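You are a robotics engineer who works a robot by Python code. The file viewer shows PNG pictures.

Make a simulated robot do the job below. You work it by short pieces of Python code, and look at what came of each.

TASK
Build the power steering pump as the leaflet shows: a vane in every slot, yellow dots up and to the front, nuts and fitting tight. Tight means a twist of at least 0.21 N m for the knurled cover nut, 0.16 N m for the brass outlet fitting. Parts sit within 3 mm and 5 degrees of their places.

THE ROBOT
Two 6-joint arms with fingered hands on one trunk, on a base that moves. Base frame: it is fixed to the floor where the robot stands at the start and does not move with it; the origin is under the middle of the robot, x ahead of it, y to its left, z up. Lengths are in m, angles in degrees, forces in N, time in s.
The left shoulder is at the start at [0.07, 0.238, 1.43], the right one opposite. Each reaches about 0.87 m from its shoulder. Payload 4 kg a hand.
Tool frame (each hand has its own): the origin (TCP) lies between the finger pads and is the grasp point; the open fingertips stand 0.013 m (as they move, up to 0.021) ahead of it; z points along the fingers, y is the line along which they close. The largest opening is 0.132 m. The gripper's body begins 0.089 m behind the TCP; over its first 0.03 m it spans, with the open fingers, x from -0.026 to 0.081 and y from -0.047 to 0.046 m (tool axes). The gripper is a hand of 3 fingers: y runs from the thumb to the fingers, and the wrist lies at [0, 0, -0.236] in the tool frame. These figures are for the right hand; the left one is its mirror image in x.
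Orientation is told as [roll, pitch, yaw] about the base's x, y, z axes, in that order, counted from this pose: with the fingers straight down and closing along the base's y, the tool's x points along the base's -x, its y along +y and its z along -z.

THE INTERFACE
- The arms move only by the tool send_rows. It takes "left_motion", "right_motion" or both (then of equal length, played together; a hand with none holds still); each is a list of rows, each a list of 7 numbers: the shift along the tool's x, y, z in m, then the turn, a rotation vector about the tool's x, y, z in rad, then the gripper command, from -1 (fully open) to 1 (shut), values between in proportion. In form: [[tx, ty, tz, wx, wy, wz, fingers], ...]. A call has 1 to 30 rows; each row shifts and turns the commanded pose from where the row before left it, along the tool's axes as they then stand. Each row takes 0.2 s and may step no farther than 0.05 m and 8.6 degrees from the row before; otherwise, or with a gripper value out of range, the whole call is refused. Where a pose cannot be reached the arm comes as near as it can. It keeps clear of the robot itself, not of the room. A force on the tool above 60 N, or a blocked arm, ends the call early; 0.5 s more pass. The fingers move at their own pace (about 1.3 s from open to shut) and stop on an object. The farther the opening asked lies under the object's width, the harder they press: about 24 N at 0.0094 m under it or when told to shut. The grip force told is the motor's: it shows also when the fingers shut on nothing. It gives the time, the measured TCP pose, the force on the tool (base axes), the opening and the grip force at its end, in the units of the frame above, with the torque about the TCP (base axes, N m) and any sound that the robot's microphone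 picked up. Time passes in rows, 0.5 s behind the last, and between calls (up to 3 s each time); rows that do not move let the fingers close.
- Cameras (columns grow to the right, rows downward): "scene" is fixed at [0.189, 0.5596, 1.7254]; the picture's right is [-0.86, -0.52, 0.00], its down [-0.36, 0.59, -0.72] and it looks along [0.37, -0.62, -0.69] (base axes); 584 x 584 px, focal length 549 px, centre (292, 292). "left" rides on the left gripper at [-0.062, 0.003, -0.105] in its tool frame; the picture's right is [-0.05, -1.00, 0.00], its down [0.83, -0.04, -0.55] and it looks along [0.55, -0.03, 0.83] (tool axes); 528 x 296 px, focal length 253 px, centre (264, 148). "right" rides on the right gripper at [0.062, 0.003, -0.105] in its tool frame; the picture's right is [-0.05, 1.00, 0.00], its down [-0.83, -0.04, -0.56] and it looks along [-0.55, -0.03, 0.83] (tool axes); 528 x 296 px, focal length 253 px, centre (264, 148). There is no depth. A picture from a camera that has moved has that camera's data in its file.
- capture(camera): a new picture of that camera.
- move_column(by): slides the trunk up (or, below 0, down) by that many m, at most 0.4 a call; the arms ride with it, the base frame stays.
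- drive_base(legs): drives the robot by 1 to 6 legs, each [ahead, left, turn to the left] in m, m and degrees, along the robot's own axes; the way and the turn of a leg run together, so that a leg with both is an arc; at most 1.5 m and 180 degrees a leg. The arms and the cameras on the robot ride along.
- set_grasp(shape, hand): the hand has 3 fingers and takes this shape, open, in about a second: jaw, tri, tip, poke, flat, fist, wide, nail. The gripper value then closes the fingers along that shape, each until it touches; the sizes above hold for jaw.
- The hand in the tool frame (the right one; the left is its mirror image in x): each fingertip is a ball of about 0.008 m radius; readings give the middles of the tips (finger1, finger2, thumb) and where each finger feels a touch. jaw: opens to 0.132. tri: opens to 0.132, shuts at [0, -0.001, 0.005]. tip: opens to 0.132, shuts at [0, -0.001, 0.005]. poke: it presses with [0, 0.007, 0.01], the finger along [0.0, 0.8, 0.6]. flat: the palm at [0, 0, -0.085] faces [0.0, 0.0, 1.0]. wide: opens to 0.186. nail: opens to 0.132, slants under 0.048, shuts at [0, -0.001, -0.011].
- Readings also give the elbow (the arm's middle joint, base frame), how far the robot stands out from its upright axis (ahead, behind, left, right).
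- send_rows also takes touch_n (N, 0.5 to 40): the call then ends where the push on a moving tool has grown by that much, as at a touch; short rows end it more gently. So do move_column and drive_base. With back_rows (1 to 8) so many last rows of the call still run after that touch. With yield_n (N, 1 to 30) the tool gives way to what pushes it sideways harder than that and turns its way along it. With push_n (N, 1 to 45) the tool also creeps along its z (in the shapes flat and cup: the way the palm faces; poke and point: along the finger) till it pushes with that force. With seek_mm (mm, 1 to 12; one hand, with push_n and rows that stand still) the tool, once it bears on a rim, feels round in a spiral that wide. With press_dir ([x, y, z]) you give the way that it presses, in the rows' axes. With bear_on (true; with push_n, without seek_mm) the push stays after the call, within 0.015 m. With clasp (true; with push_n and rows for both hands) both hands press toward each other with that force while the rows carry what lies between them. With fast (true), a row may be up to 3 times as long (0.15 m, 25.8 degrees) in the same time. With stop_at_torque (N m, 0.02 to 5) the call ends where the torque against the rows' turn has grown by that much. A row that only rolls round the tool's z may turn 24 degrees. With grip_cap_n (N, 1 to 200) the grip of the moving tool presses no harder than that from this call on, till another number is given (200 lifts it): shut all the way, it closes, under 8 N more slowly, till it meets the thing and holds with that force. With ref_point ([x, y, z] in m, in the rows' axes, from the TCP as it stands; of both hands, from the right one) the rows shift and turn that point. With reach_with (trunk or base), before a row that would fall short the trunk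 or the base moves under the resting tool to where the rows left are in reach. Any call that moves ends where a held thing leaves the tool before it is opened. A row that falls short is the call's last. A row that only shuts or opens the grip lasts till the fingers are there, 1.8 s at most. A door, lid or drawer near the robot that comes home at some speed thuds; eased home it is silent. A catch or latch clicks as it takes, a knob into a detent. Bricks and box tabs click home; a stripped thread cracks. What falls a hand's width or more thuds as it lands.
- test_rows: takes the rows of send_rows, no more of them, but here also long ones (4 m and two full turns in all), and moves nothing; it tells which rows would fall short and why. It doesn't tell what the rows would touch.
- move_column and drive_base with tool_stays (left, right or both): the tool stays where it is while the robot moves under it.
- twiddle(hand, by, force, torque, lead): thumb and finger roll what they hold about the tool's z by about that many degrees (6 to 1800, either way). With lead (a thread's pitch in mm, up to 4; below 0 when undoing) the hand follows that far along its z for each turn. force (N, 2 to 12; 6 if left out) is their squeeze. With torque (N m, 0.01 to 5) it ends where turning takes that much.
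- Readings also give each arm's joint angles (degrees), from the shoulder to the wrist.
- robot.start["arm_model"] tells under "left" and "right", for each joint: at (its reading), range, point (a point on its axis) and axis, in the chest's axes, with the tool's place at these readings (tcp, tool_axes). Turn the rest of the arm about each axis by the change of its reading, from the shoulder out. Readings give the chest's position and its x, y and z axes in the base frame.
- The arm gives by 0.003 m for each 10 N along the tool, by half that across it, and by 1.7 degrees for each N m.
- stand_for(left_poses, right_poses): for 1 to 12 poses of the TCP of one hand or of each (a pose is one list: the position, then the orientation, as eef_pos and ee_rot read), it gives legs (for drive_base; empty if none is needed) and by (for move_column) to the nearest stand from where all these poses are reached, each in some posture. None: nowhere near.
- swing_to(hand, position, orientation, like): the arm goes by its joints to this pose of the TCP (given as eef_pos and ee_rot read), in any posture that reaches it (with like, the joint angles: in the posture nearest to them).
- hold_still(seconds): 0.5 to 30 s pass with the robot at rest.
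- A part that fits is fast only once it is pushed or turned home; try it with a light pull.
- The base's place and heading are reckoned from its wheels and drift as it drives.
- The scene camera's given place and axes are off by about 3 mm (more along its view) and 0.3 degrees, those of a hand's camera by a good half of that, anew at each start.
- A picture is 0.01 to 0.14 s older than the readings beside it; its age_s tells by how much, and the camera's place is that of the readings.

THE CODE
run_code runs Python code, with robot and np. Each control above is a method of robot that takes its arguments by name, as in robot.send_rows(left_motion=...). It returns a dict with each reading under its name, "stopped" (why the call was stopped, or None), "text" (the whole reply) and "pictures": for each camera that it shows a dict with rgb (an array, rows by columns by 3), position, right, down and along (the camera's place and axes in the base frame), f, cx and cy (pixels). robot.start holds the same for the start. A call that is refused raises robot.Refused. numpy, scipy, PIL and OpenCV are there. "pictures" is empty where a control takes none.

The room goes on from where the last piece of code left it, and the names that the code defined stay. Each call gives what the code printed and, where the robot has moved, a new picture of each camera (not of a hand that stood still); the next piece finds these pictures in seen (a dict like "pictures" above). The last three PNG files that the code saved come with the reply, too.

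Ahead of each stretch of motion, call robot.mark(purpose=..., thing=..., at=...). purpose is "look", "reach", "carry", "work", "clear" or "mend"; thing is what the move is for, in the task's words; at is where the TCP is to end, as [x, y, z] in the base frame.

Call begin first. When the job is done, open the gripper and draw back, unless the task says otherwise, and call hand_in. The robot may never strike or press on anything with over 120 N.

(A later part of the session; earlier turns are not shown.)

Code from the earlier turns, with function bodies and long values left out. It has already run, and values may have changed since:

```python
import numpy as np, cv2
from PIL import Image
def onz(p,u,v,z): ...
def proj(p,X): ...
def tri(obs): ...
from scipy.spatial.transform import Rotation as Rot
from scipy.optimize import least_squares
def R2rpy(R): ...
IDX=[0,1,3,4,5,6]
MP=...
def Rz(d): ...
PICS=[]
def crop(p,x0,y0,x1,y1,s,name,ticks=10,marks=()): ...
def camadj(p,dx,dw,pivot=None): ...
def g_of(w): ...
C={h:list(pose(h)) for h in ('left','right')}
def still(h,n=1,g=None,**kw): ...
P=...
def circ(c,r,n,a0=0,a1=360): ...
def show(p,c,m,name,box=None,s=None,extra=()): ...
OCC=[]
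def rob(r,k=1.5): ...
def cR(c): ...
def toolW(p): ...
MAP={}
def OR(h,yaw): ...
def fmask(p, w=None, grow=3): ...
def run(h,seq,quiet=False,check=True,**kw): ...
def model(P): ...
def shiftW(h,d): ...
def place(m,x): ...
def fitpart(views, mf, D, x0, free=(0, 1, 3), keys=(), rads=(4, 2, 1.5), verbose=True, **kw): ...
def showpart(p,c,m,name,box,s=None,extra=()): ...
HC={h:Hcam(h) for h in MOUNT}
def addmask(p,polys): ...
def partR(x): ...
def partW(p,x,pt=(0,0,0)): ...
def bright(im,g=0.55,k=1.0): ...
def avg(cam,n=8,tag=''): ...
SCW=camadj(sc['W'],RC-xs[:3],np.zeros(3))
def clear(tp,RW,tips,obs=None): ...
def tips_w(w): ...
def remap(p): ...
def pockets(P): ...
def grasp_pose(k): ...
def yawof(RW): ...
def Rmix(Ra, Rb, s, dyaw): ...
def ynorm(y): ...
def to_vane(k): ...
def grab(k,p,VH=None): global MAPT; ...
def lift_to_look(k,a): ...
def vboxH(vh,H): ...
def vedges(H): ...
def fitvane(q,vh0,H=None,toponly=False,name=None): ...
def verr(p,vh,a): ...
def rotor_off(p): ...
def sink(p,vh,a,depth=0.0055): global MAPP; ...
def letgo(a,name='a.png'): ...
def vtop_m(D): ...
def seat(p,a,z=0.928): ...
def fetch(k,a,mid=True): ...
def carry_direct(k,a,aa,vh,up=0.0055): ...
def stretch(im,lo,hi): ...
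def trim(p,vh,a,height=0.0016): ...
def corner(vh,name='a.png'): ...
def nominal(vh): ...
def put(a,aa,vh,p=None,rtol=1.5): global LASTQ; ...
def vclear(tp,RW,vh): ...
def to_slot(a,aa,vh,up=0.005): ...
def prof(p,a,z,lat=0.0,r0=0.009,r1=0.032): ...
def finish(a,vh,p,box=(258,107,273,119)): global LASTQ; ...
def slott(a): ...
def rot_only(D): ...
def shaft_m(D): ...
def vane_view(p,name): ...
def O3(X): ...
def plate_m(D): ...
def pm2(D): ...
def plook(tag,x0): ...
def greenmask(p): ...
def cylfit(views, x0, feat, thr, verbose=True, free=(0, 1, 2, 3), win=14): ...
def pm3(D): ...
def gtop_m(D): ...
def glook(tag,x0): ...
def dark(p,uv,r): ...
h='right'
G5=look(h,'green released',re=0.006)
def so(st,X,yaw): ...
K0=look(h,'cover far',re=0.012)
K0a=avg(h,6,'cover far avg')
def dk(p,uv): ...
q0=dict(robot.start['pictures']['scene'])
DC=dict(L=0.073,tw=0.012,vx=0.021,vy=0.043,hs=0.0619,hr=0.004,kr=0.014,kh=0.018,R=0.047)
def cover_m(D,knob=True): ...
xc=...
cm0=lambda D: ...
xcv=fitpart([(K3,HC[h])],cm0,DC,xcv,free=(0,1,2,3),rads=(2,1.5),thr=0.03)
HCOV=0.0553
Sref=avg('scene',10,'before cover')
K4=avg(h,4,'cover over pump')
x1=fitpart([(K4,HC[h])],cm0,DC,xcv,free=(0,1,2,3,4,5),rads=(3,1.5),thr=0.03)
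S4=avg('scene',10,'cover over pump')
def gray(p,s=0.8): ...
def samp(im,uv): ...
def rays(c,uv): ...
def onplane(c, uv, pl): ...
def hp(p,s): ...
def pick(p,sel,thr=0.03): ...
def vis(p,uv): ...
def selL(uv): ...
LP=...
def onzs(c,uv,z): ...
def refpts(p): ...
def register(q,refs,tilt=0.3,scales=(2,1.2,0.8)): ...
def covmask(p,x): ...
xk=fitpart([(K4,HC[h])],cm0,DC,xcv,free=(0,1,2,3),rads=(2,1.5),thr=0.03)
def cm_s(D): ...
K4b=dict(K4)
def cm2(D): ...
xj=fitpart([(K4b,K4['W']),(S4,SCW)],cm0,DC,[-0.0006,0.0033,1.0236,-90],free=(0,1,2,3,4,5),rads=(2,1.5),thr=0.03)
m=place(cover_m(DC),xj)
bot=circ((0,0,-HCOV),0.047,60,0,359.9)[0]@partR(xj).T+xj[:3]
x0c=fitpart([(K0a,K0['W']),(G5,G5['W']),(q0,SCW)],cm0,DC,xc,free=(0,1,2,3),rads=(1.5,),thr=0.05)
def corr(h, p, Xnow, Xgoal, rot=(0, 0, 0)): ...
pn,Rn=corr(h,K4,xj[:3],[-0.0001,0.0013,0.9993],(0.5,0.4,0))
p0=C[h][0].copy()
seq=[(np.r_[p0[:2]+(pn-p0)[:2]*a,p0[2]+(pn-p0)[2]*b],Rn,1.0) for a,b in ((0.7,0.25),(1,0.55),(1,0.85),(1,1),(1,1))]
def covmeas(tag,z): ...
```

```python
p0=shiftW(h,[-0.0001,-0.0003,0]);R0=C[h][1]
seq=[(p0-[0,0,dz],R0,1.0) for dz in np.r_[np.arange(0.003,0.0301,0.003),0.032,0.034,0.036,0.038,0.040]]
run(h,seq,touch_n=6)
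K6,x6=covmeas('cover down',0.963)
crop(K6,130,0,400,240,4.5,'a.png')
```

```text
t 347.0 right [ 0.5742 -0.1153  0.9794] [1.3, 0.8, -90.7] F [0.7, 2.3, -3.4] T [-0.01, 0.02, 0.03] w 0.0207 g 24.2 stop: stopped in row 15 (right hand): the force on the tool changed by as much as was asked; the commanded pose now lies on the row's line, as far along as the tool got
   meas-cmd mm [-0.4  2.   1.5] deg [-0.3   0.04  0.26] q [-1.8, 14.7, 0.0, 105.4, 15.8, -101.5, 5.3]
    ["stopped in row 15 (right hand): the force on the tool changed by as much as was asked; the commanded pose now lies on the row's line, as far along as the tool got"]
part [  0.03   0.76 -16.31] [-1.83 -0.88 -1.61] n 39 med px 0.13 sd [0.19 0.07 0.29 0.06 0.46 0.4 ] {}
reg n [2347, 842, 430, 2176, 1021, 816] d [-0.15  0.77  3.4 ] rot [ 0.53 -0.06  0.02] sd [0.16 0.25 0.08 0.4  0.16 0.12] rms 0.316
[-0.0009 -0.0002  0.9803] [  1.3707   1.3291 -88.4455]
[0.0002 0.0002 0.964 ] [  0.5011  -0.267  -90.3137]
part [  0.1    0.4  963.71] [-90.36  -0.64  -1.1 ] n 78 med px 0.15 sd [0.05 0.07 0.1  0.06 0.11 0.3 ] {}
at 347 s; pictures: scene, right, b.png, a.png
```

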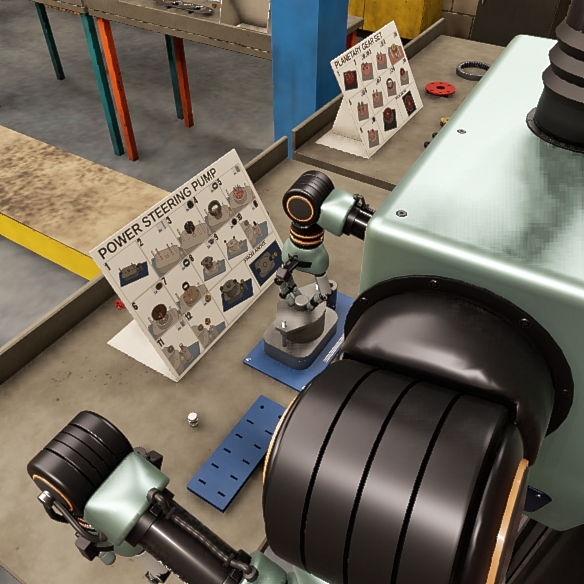

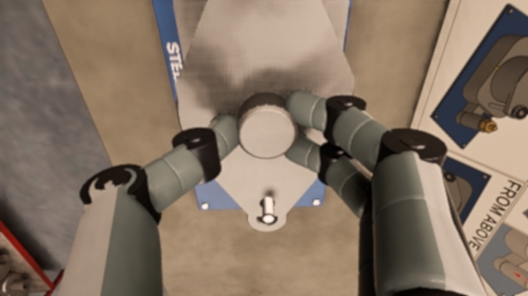

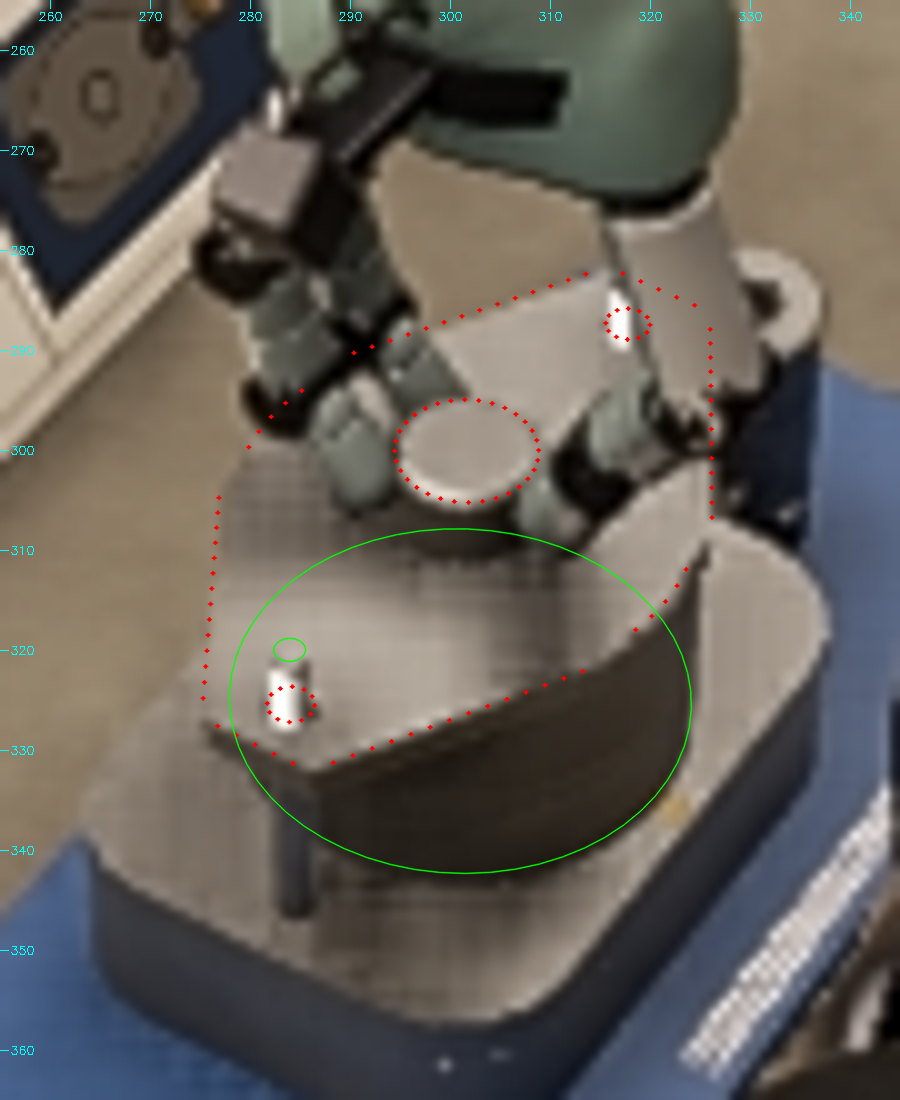

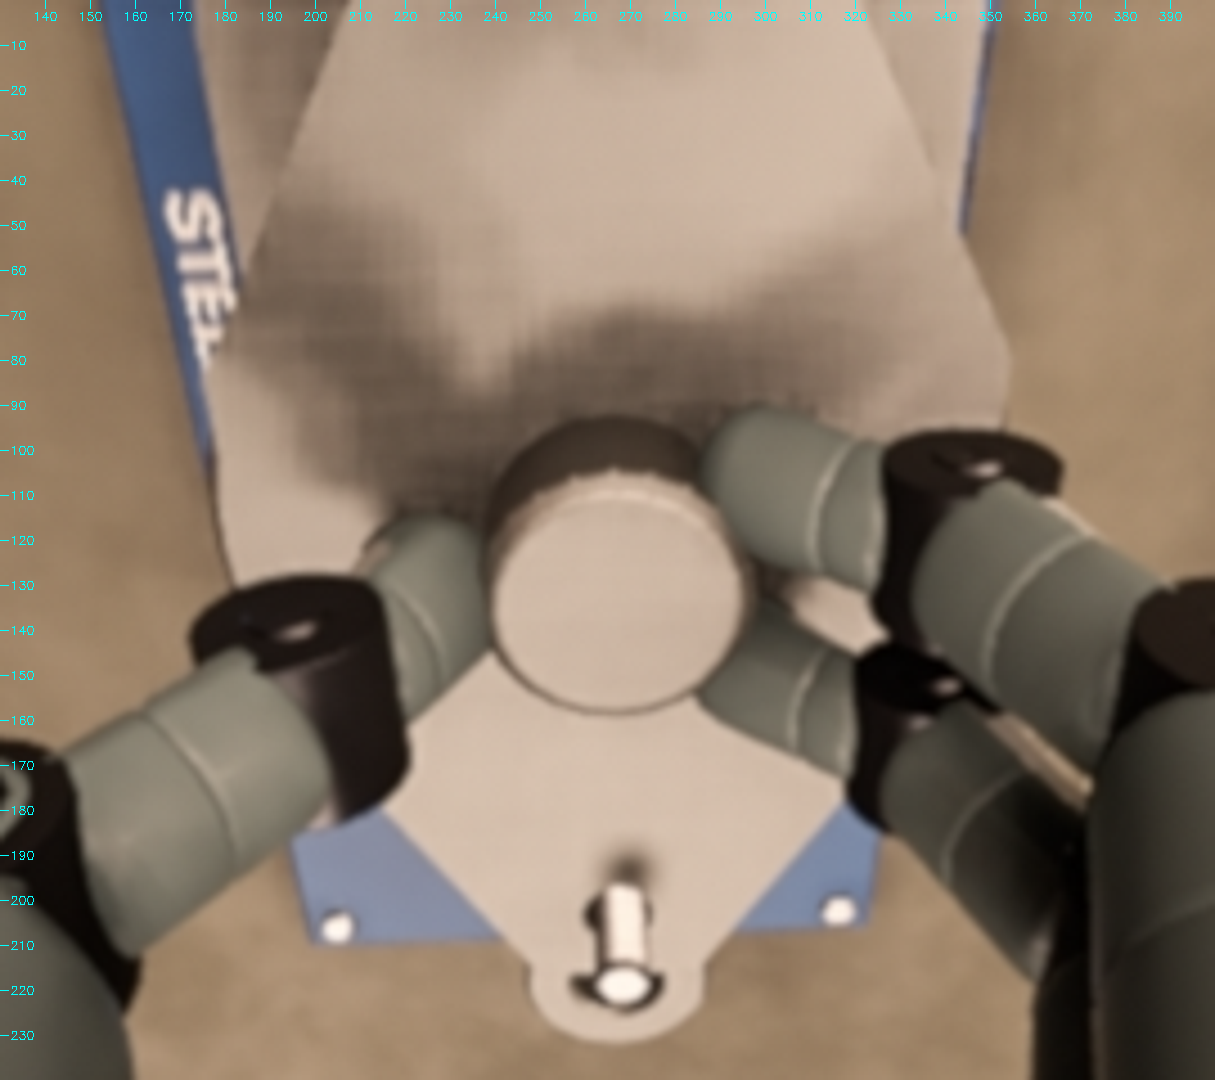

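```python
robot.mark(purpose='work',thing='cover',at=list(map(float,C[h][0]-[0,0,0.001])))
still(h,4,push_n=10)
K7,x7=covmeas('cover pressed',0.963)
```

```text
t 347.9 right [ 0.5742 -0.1153  0.9789] [1.5, 0.7, -90.7] F [0.4, -0.5, 6.0] T [-0.04, 0.0, 0.02] w 0.0207 g 23.8 stop: None
   meas-cmd mm [-0.4  2.   1.5] deg [-0.4  -0.16  0.26] q [-1.8, 14.5, 0.0, 105.2, 15.6, -101.3, 5.1]
part [  0.05   0.76 -15.82] [-1.88 -1.09 -1.59] n 38 med px 0.12 sd [0.19 0.07 0.29 0.06 0.46 0.39] {}
reg n [2349, 843, 445, 2171, 1021, 850] d [-0.33  0.98  3.35] rot [ 0.51 -0.05  0.05] sd [0.15 0.24 0.08 0.38 0.16 0.12] rms 0.318
[-0.0011  0.      0.9797] [  1.5616   1.2048 -88.4152]
[0.0001 0.0003 0.964 ] [  0.4827  -0.368  -90.3396]
part [  0.01   0.44 963.71] [-90.38  -0.63  -0.98] n 79 med px 0.15 sd [0.05 0.07 0.1  0.05 0.11 0.3 ] {}
at 348 s; pictures: scene, b.png
```

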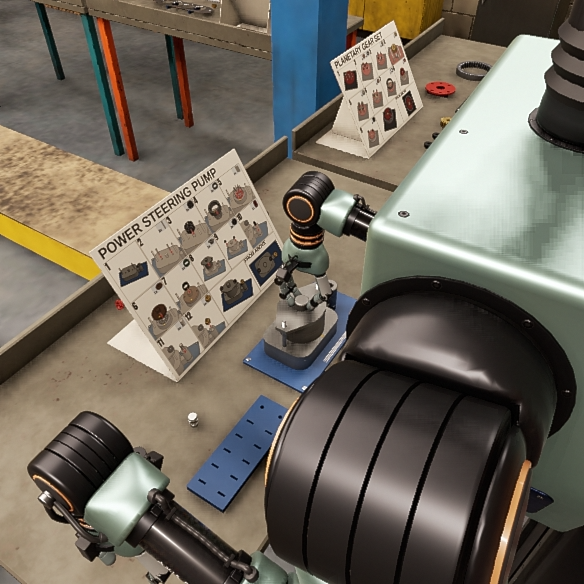

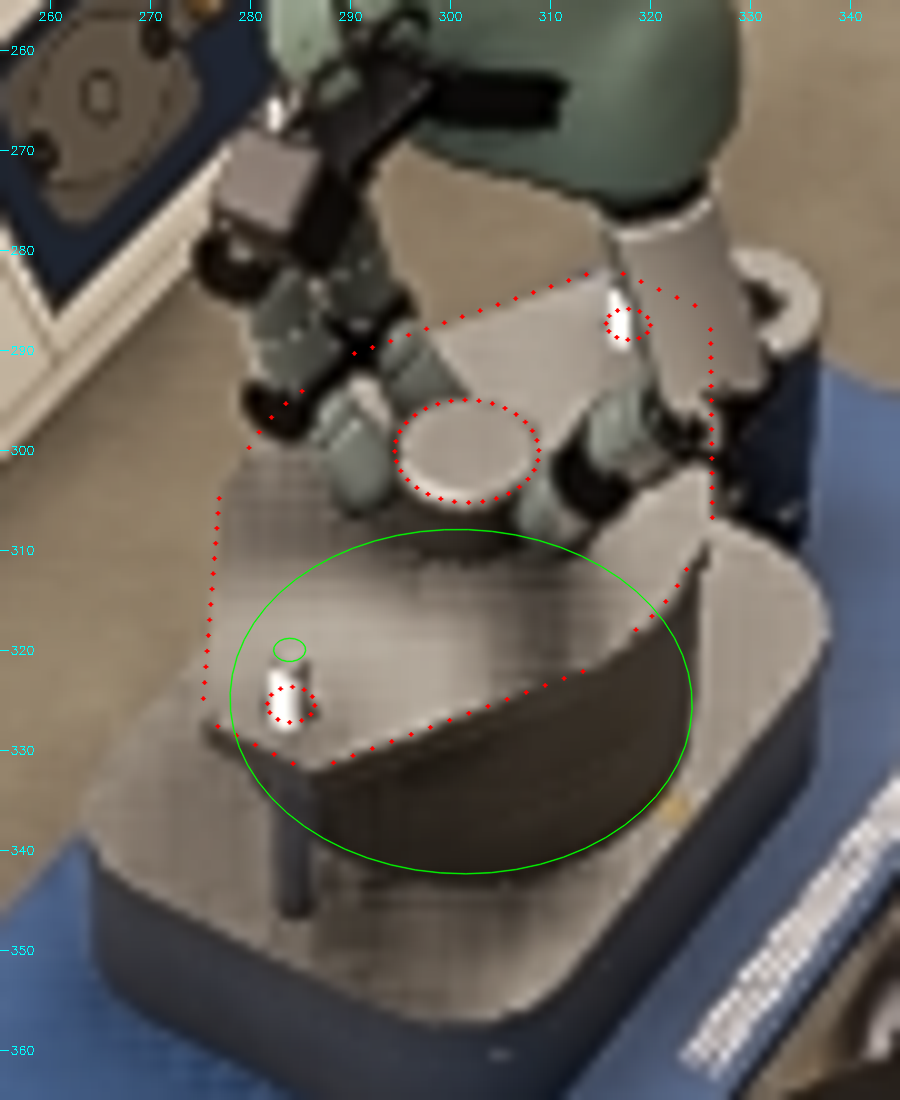

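```python
robot.mark(purpose='clear',thing='cover',at=list(map(float,C[h][0]+[0,0,0.05])))
p0=C[h][0].copy();R0=C[h][1].copy();R1=OR(h,-90)
seq=[(p0,R0,g_of(0.044))]*2+[(p0+[0,0,dz],R,g_of(0.046)) for dz,R in ((0.006,R0),(0.02,R0),(0.04,R1),(0.052,R1),(0.055,R1))]
run(h,seq)
K8=avg(h,6,'cover placed');fmask(K8)
OCC.append(('cover',0,0.001,0.048,0.9,0.9635))
K8m=dict(K8);K8m['mask']=K8['mask'].copy()
register(K8,[G5])
x8=fitpart([(K8,K8['W'])],cm0,DC,[0,0.0008,0.9635,-90.2],free=(0,1,2,3),rads=(3,2,1.5),thr=0.03)
show(K8,K8['W'],{**model(P),**{k:v[:2] for k,v in place(cm0(DC),x8).items()}},'a.png')
NR=np.array([0.33,-0.31,0.866]);FT=np.array([0.33,-0.245,0.87])
for i,p in enumerate(PICS):
    if p['cam']!='scene' and 'W' in p:
        c=p['W'];out=[]
        for n,X in (('nutR',NR),('fit',FT),('nutL',np.array([0.10,0.38,0.866])),('spool',np.array([0.06,0.275,0.875])),('red',np.array([0.385,0.135,0.87]))):
            uv=proj(c,X);d=(X-c['position'])@c['along']
            if d>0.05 and 10<uv[0]<518 and 10<uv[1]<286 and ('mask' not in p or p['mask'][int(uv[1]),int(uv[0])]==0): out.append((n,uv.round(0).tolist(),round(float(d),2)))
        if out: print(i,p['tag'],'W0' in p,out)
```

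```text
t 351.5 right [ 0.5737 -0.1153  1.0322] [-0.1, 0.0, -92.0] F [0.5, -0.9, -0.2] T [0.0, 0.02, -0.01] w 0.0451 g 0.0 stop: None
   meas-cmd mm [-0.9  2.  -0.2] deg [0.   0.1  0.24] q [1.3, 15.8, 0.0, 111.3, 17.0, -111.8, 8.5]
reg n [4489, 955, 1218] d [-1.55  0.82 -1.41] rot [ 0.24 -0.19  0.03] sd [0.25 0.23 0.08 0.31 0.24 0.13] rms 0.225
part [ -0.14   0.05 963.51] [-90.27   0.     0.  ] n 44 med px 0.12 sd [0.04 0.08 0.12 0.07] {}
0 A0 True [('spool', [231.0, 12.0], 0.24)]
1 A0 False [('nutR', [355.0, 186.0], 0.58), ('fit', [384.0, 187.0], 0.58)]
10 dowel over left hole True [('spool', [211.0, 244.0], 0.35)]
15  False [('nutL', [122.0, 273.0], 0.25), ('spool', [135.0, 206.0], 0.18)]
16  False [('nutL', [122.0, 273.0], 0.25), ('spool', [135.0, 207.0], 0.18)]
17  False [('nutL', [121.0, 270.0], 0.25), ('spool', [134.0, 203.0], 0.19)]
18  False [('nutL', [121.0, 270.0], 0.25), ('spool', [134.0, 203.0], 0.19)]
41 level hand high True [('nutR', [154.0, 81.0], 0.54), ('fit', [133.0, 92.0], 0.49)]
43 level hand low True [('nutR', [143.0, 37.0], 0.49), ('fit', [118.0, 43.0], 0.43)]
44 level hand mouth True [('nutR', [143.0, 35.0], 0.48), ('fit', [118.0, 42.0], 0.43)]
45 level hand in True [('nutR', [142.0, 28.0], 0.48), ('fit', [117.0, 34.0], 0.42)]
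46 released True [('nutR', [142.0, 28.0], 0.48), ('fit', [117.0, 34.0], 0.42)]
47 both dowels True [('nutR', [153.0, 77.0], 0.53), ('fit', [132.0, 87.0], 0.48)]
48 rotor stand True [('nutL', [297.0, 56.0], 0.25), ('spool', [422.0, 28.0], 0.23)]
55 rotor over pump True [('nutL', [194.0, 265.0], 0.46), ('spool', [211.0, 233.0], 0.39)]
60 rotor placed True [('nutL', [198.0, 266.0], 0.46), ('spool', [216.0, 233.0], 0.4)]
68 R11 False [('nutR', [478.0, 242.0], 0.41), ('fit', [498.0, 217.0], 0.37)]
83 V5 True [('spool', [214.0, 274.0], 0.36)]
85  False [('spool', [214.0, 274.0], 0.36)]
86 V6 True [('spool', [245.0, 269.0], 0.36)]
88 V7 True [('spool', [244.0, 270.0], 0.36)]
90 V8 True [('spool', [244.0, 274.0], 0.36)]
91 V9 True [('nutL', [231.0, 275.0], 0.47), ('spool', [247.0, 249.0], 0.39)]
93 hover F1 True [('nutL', [255.0, 272.0], 0.24)]
96 carry F1 True [('nutL', [326.0, 264.0], 0.38), ('spool', [304.0, 217.0], 0.33)]
101 hover F2 True [('nutL', [226.0, 253.0], 0.23)]
102 at F2 True [('nutL', [225.0, 274.0], 0.21)]
103 held F2 True [('nutL', [224.0, 274.0], 0.21)]
104 carry F2 False [('nutL', [327.0, 266.0], 0.38), ('spool', [305.0, 219.0], 0.32), ('red', [88.0, 261.0], 0.41)]
109 after -162 True [('spool', [303.0, 276.0], 0.35)]
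117 hover F4 True [('spool', [57.0, 91.0], 0.15)]
118 at F4 True [('spool', [33.0, 100.0], 0.14)]
119 held F4 True [('spool', [35.0, 101.0], 0.14)]
121  False [('red', [62.0, 274.0], 0.34)]
124 after 18 True [('spool', [319.0, 268.0], 0.34)]
125 hover N4 True [('spool', [33.0, 132.0], 0.17)]
129  False [('spool', [189.0, 271.0], 0.31)]
137 over -18 True [('spool', [489.0, 248.0], 0.26)]
138  False [('spool', [487.0, 249.0], 0.26)]
139 mouth -18 True [('spool', [485.0, 253.0], 0.26)]
140 in -18 True [('spool', [490.0, 258.0], 0.25)]
142 hover N2 True [('nutL', [199.0, 272.0], 0.24)]
145 carry N2 False [('nutL', [327.0, 267.0], 0.38), ('spool', [304.0, 219.0], 0.32), ('red', [88.0, 261.0], 0.4)]
147  False [('spool', [44.0, 208.0], 0.29)]
151 after -90 True [('nutL', [11.0, 204.0], 0.35)]
155 carry N1 False [('nutL', [326.0, 266.0], 0.38), ('spool', [304.0, 218.0], 0.32), ('red', [87.0, 260.0], 0.4)]
167 over 126 True [('nutL', [221.0, 281.0], 0.43), ('spool', [233.0, 254.0], 0.35)]
169 mouth 126 True [('spool', [227.0, 259.0], 0.35)]
171 mouth 126 True [('nutL', [214.0, 286.0], 0.42), ('spool', [227.0, 259.0], 0.35)]
172 in 126 True [('spool', [227.0, 264.0], 0.34)]
173 after 126 True [('nutL', [219.0, 267.0], 0.45), ('spool', [231.0, 238.0], 0.38)]
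174 nudge hover True [('spool', [231.0, 270.0], 0.34)]
175 nudge touch True [('spool', [230.0, 273.0], 0.34)]
180 P left True [('nutL', [206.0, 228.0], 0.4), ('spool', [232.0, 184.0], 0.34)]
196 pre release False [('nutR', [511.0, 283.0], 0.36)]
at 351 s; pictures: scene, right, a.png
```

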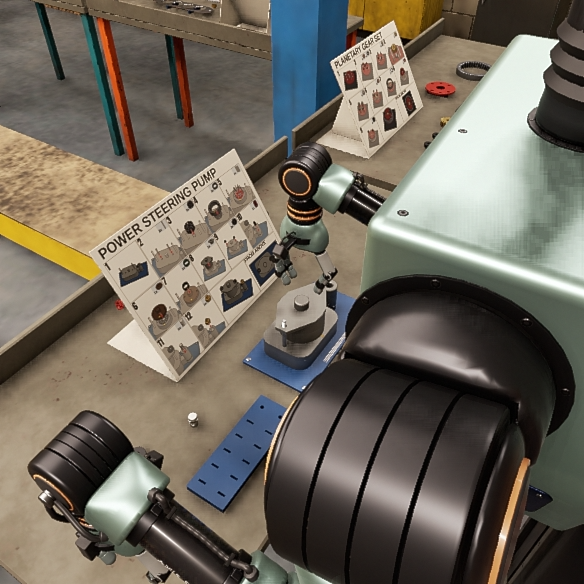

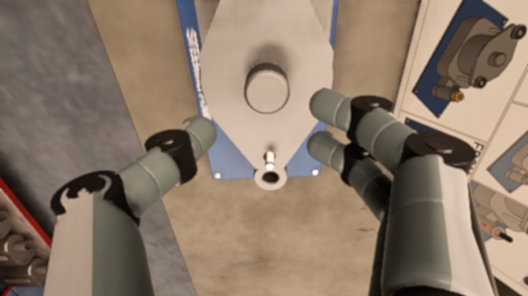

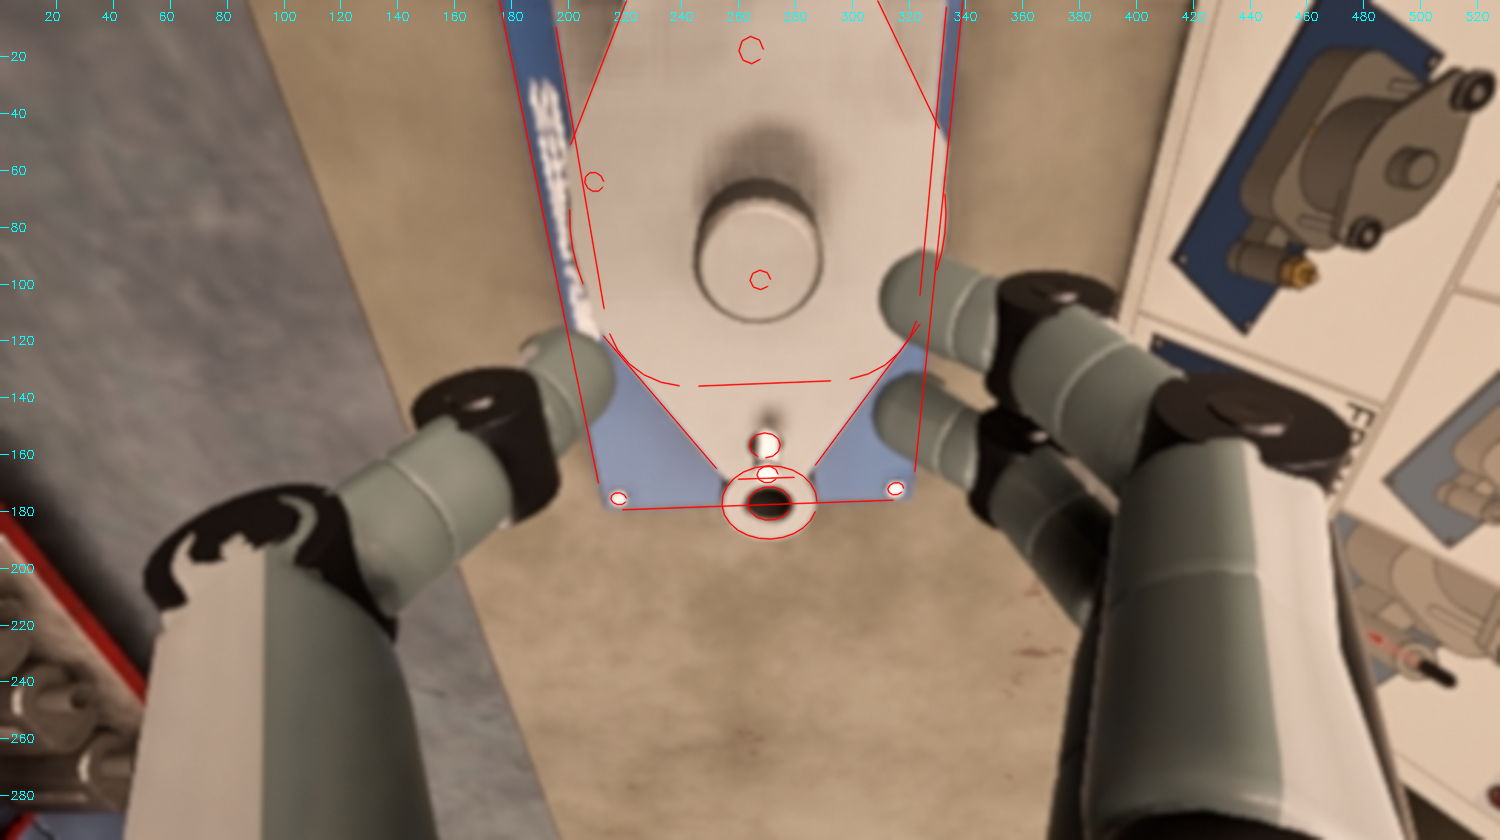

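```python
def tile(items,name,half=22,s=7,ncol=4,g=None):
    ims=[]
    for p,c,X,lab in items:
        u,v=np.round(proj(c,X)).astype(int);im=np.pad(np.array(p['rgb']),((half,half),(half,half),(0,0)))[v:v+2*half,u:u+2*half]
        if g: im=bright(im,g)
        im=cv2.resize(np.uint8(im),None,fx=s,fy=s,interpolation=cv2.INTER_CUBIC);cv2.putText(im,'%s %d,%d'%(lab,u,v),(4,14),0,0.5,(0,255,255),1);ims.append(im)
    while len(ims)%ncol: ims.append(ims[0]*0)
    Image.fromarray(np.vstack([np.hstack(ims[i:i+ncol]) for i in range(0,len(ims),ncol)])).save(name)
NL=np.array([0.10,0.38,0.866]);SP=np.array([0.06,0.275,0.875]);RS=np.array([0.385,0.135,0.87])
tile([(PICS[i],PICS[i]['W'],NL,str(i)) for i in (48,93,101,102,142,15,180)]+[(S4,SCW,NL,'scene')]+[(K0a,K0['W'],NR,'K0')]+[(PICS[i],PICS[i]['W'],NR,str(i)) for i in (68,43,47)],'a.png',half=25,g=0.7)
tile([(PICS[i],PICS[i]['W'],FT,str(i)) for i in (1,68,41,43,44,45,46,47)],'b.png',half=22,s=8)
tile([(PICS[i],PICS[i]['W'],SP,str(i)) for i in (48,117,118,125,15,137,180)]+[(S4,SCW,SP,'scene')]+[(PICS[i],PICS[i]['W'],RS,str(i)) for i in (104,121,145)]+[(S4,SCW,RS,'scene')],'c.png',half=30,s=6)
```

```text
at 351 s; pictures: a.png, b.png, c.png
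```

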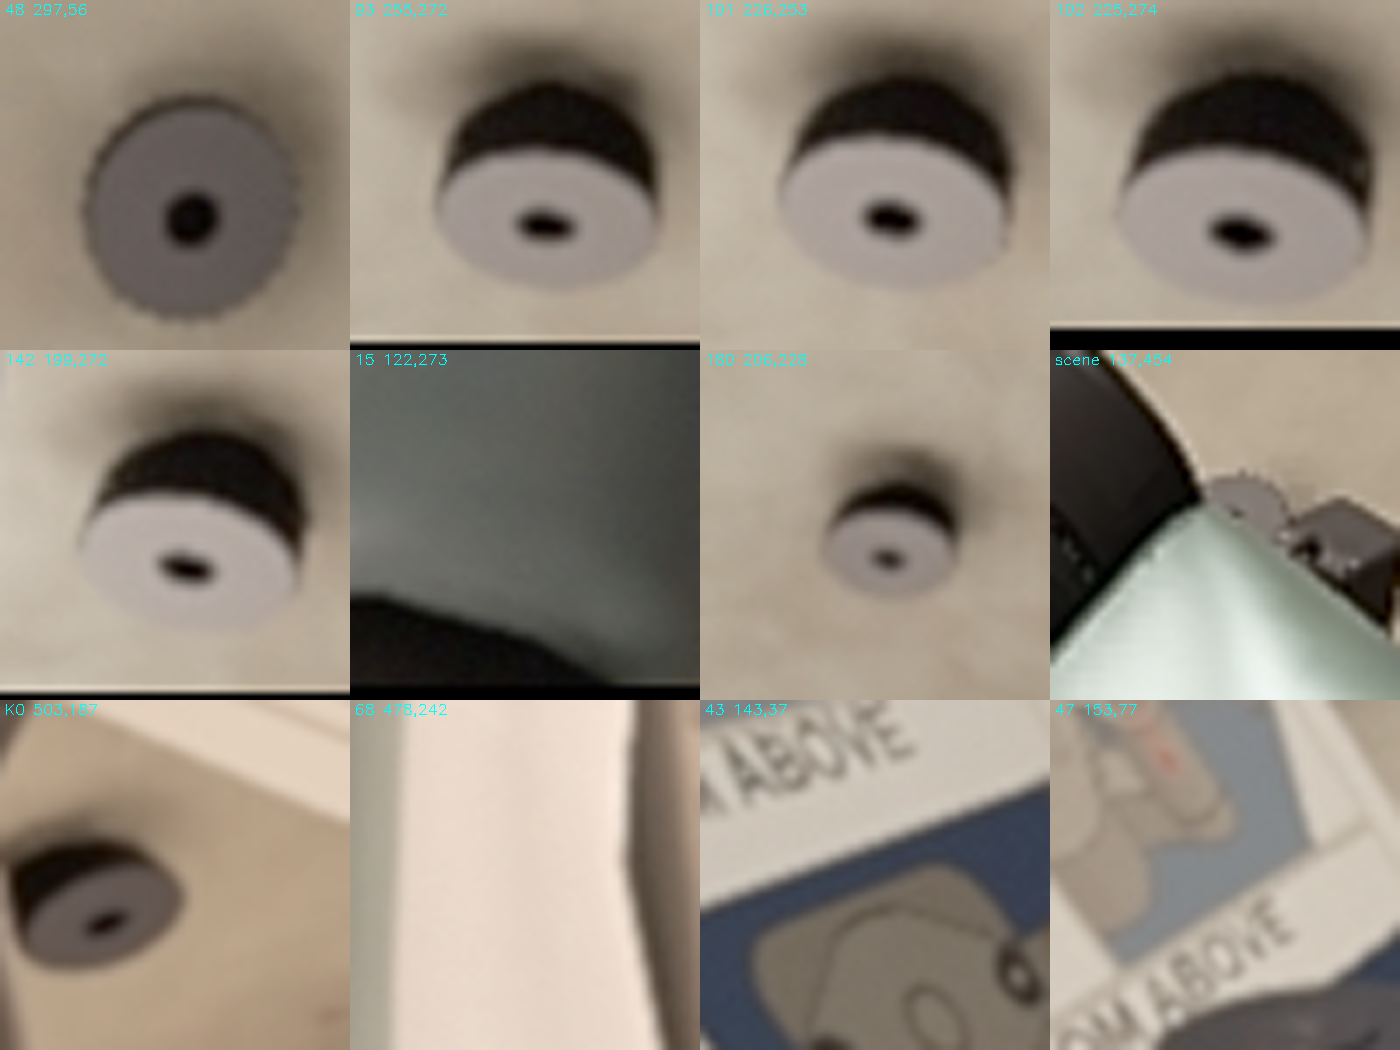

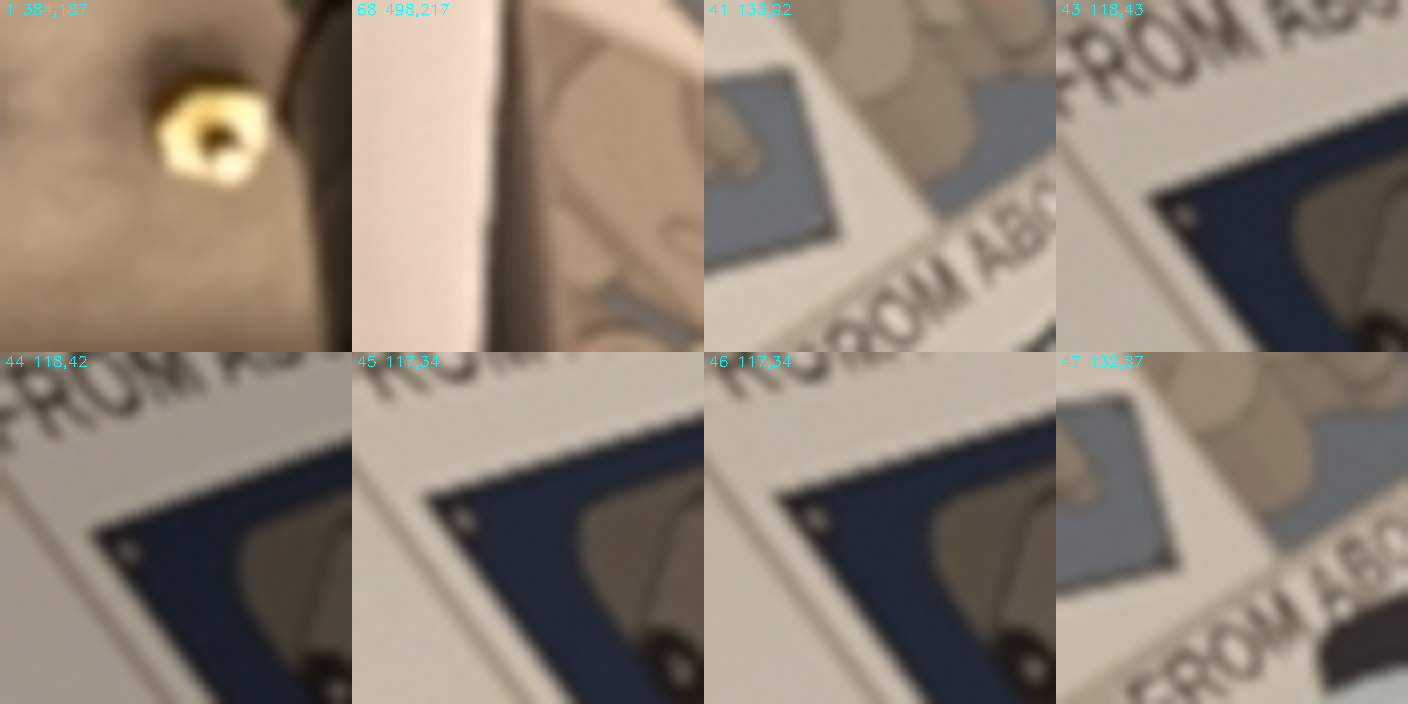

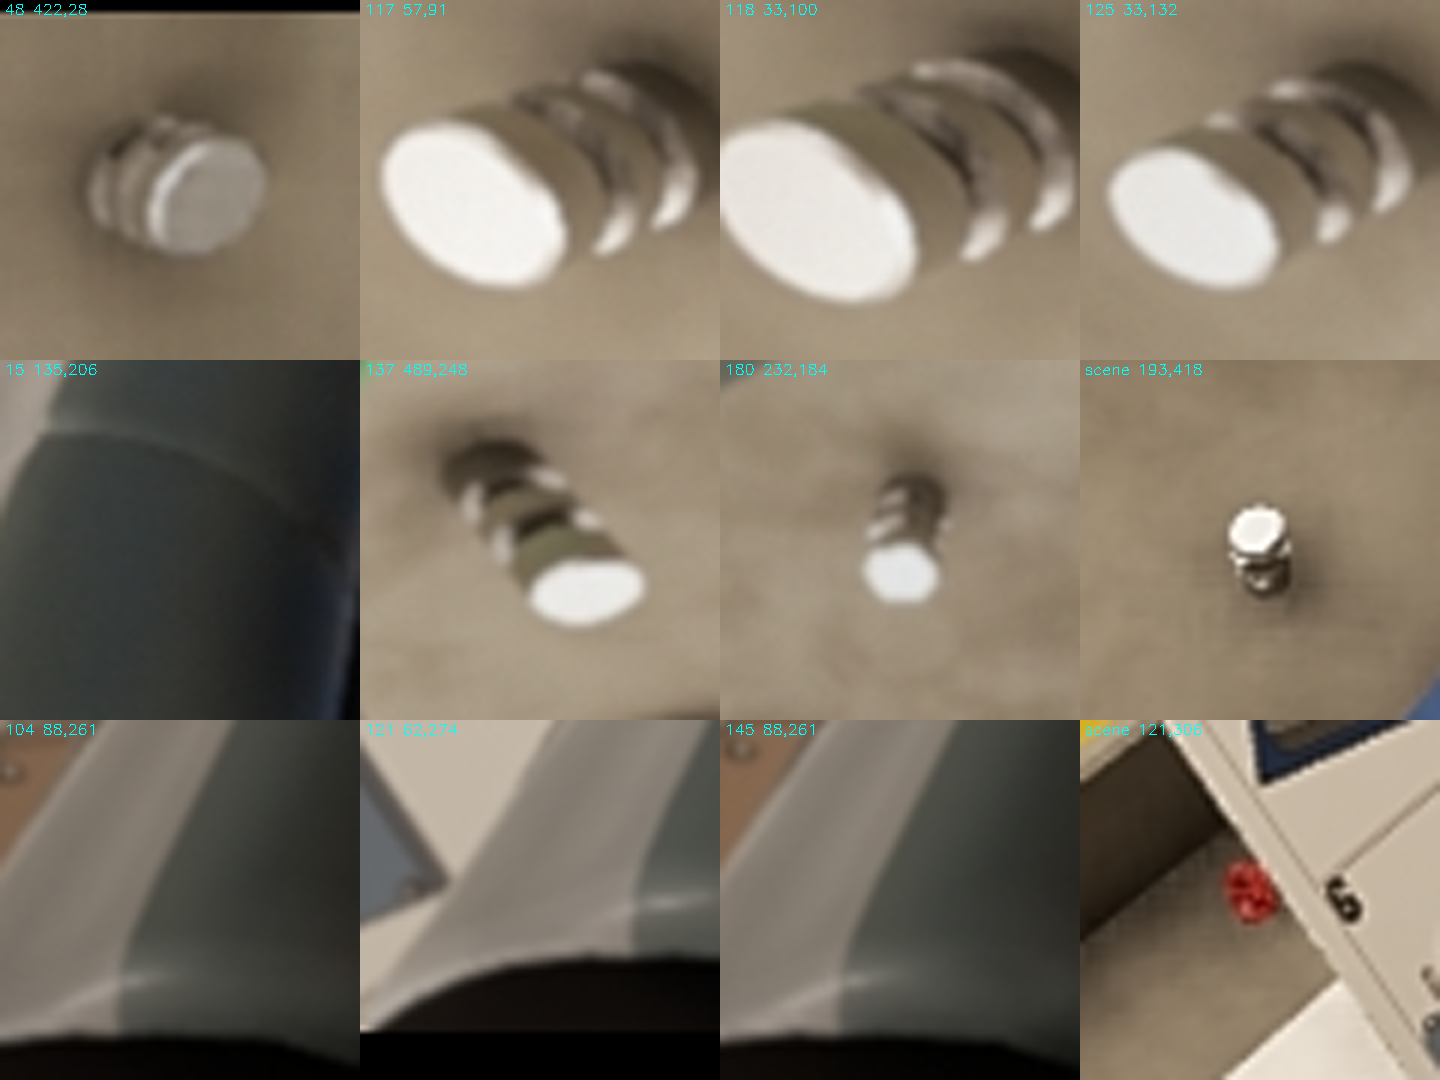

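```python
def near(p,c,X,du,dv,s,half): return np.round(proj(c,X))+np.array([du,dv])/s-half
ob=[]
for i,(a,b) in zip((48,93,101,102,142,180),((191,218),(196,227),(192,220),(193,235),(186,219),(188,209))):
    p=PICS[i];ob.append((p['W'],*dark(p,near(p,p['W'],NL,a,b,7,25),3.5)))
X,r=tri(ob);print('nutL',X,r);NLt=X
DN=dict(R=0.015,hr=0.0035,H=X[2]-0.86)
def nut_m(D): return {'out':(*circ((0,0,0),D['R'],40),0,None),'hole':(*circ((0,0,0),D['hr'],14),1,None)}
xn=fitpart([(PICS[i],PICS[i]['W']) for i in (48,93,101,102,142)],nut_m,DN,[*X,0],free=(0,1,2),keys=('R','hr'),rads=(2,1.5),usemask=False)
ob=[]
for i,(a,b) in zip((48,117,125,137,180),((207,195),(113,205),(113,218),(227,232),(182,213))):
    p=PICS[i];ob.append((p['W'],*near(p,p['W'],SP,a,b,6,30)))
X,r=tri(ob);print('spool',X,r)
DS=dict(R=0.0075)
def top_m(D): return {'out':(*circ((0,0,0),D['R'],24),-1,None)}
xsp=fitpart([(PICS[i],PICS[i]['W']) for i in (48,117,118,125,137,180)]+[(S4,SCW)],top_m,DS,[*X,0],free=(0,1,2),keys=('R',),rads=(3,1.5),usemask=False)
uv=dark(K0a,near(K0a,K0['W'],NR,104,223,7,25),3);print('nutR from K0',onz(K0['W'],*uv,xn[2]))
crop(PICS[1],300,120,460,240,8,'a.png')
for i in (24,49,56,61,62,63,181,182): 
    p=PICS[i];print(i,p['tag'],proj(p['W'],NR).round(0),proj(p['W'],FT).round(0),'W0' in p)
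```

```text
nutL [0.0956 0.3809 0.874 ] [array([0.1, 0.1]), array([ 0.2, -0.1]), array([-0.1,  0.3]), array([ 0.1, -0.4]), array([-0.1, -0.1]), array([-0.2,  0.1])]
part [ 95.94 381.08 873.69] [0. 0. 0.] n 203 med px 0.27 sd [0.05 0.05 0.05 0.04 0.04] {'R': 15.0, 'hr': 3.48}
spool [0.0594 0.2755 0.8843] [array([0.1, 0.7]), array([0.1, 0.4]), array([-0.5,  0.3]), array([-0.6, -0.7]), array([-0.2,  0. ])]
part [ 59.34 275.75 884.24] [0. 0. 0.] n 163 med px 0.31 sd [0.05 0.03 0.04 0.02] {'R': 7.97}
nutR from K0 [ 0.3127 -0.3148  0.8737]
Traceback (most recent call last):
  File "code177", line 19, in <module>
    p=PICS[i];print(i,p['tag'],proj(p['W'],NR).round(0),proj(p['W'],FT).round(0),'W0' in p)
                                    ~^^^^^
KeyError: 'W'
at 351 s; pictures: a.png
```

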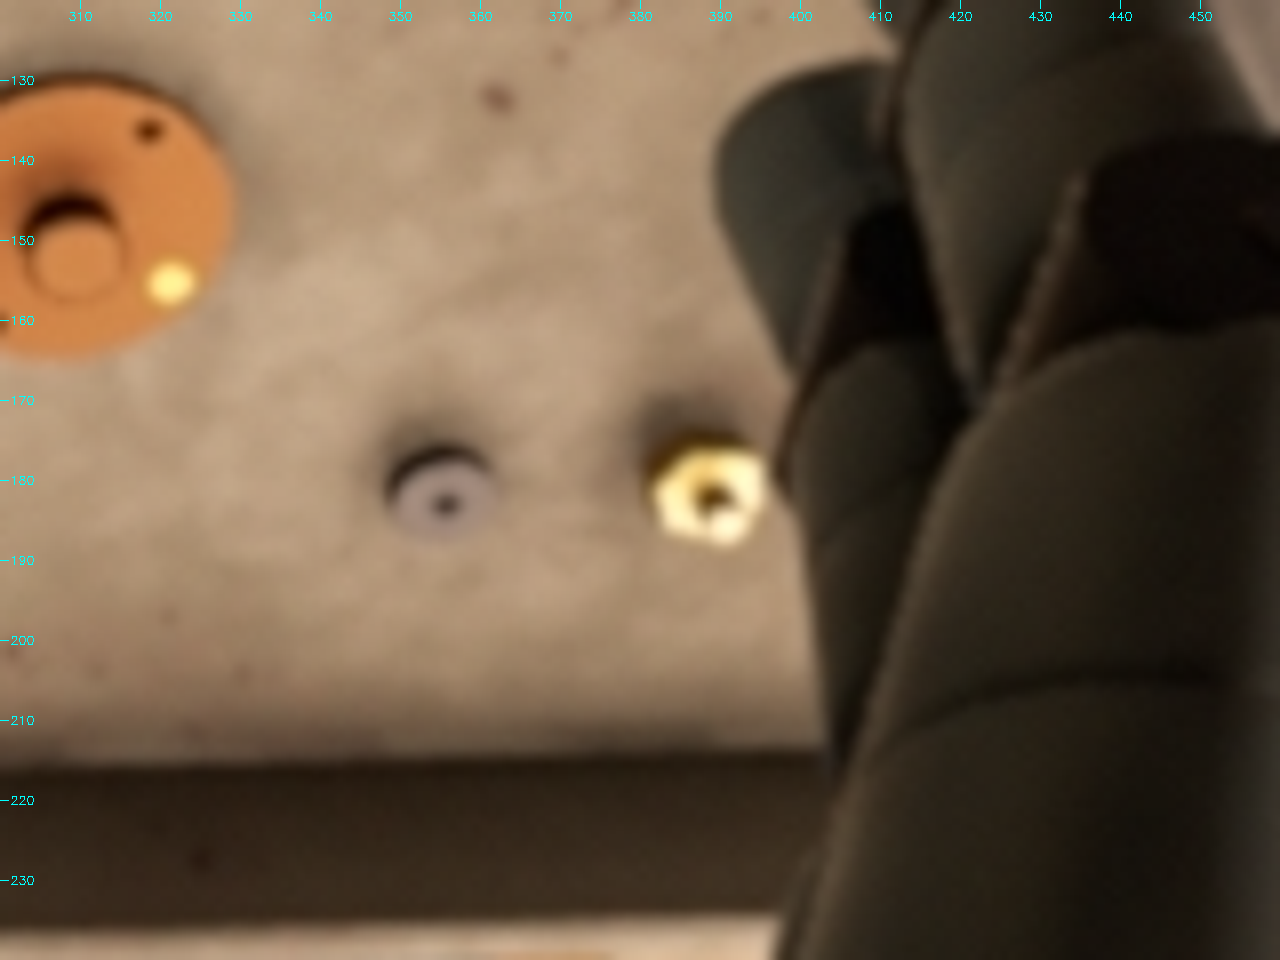

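```python
q0=robot.start['pictures']['scene']
LC=onplane(SCW,np.array([(89.5,251.5),(234.7,148.5),(292,262),(178,381.5)]),LP);print(LC.round(4))
print('foot',onzs(SCW,np.array([(107.5,342.5),(140,321)]),0.862).round(4))
c=PICS[1]['W'];n1=onz(c,355.7,183,0.8737);f1=onz(c,388.5,182,0.876);print(n1,f1,f1-n1)
print('board',onzs(c,np.array([(310,215.7),(400,214)]),0.86).round(4))
print('red',[onz(SCW,119.3,304.5,z).round(4) for z in (0.865,0.87,0.875)])
crop(Sref,95,285,150,355,16,'a.png');crop(q0,80,140,300,390,4.5,'b.png')
print(MP['right'][5], IDX)
```

```text
[[ 0.2872  0.2266  1.1321]
 [ 0.2852 -0.1827  1.1356]
 [ 0.1481 -0.1955  0.8679]
 [ 0.1478  0.2192  0.8597]]
foot [[0.3379 0.2225 0.862 ]
 [0.3242 0.1408 0.862 ]]
[ 0.3125 -0.3146  0.8737] [ 0.3098 -0.2431  0.876 ] [-0.0027  0.0715  0.0023]
board [[ 0.432  -0.4063  0.86  ]
 [ 0.4331 -0.1778  0.86  ]]
red [array([0.3965, 0.1302, 0.865 ]), array([0.3919, 0.1332, 0.87  ]), array([0.3873, 0.1362, 0.875 ])]
[[ -66.  170.]
 [ -23.  147.]
 [   0.    0.]
 [   2.  144.]
 [-164.  164.]
 [-115.  115.]
 [-172.  172.]] [0, 1, 3, 4, 5, 6]
at 351 s; pictures: a.png, b.png
```

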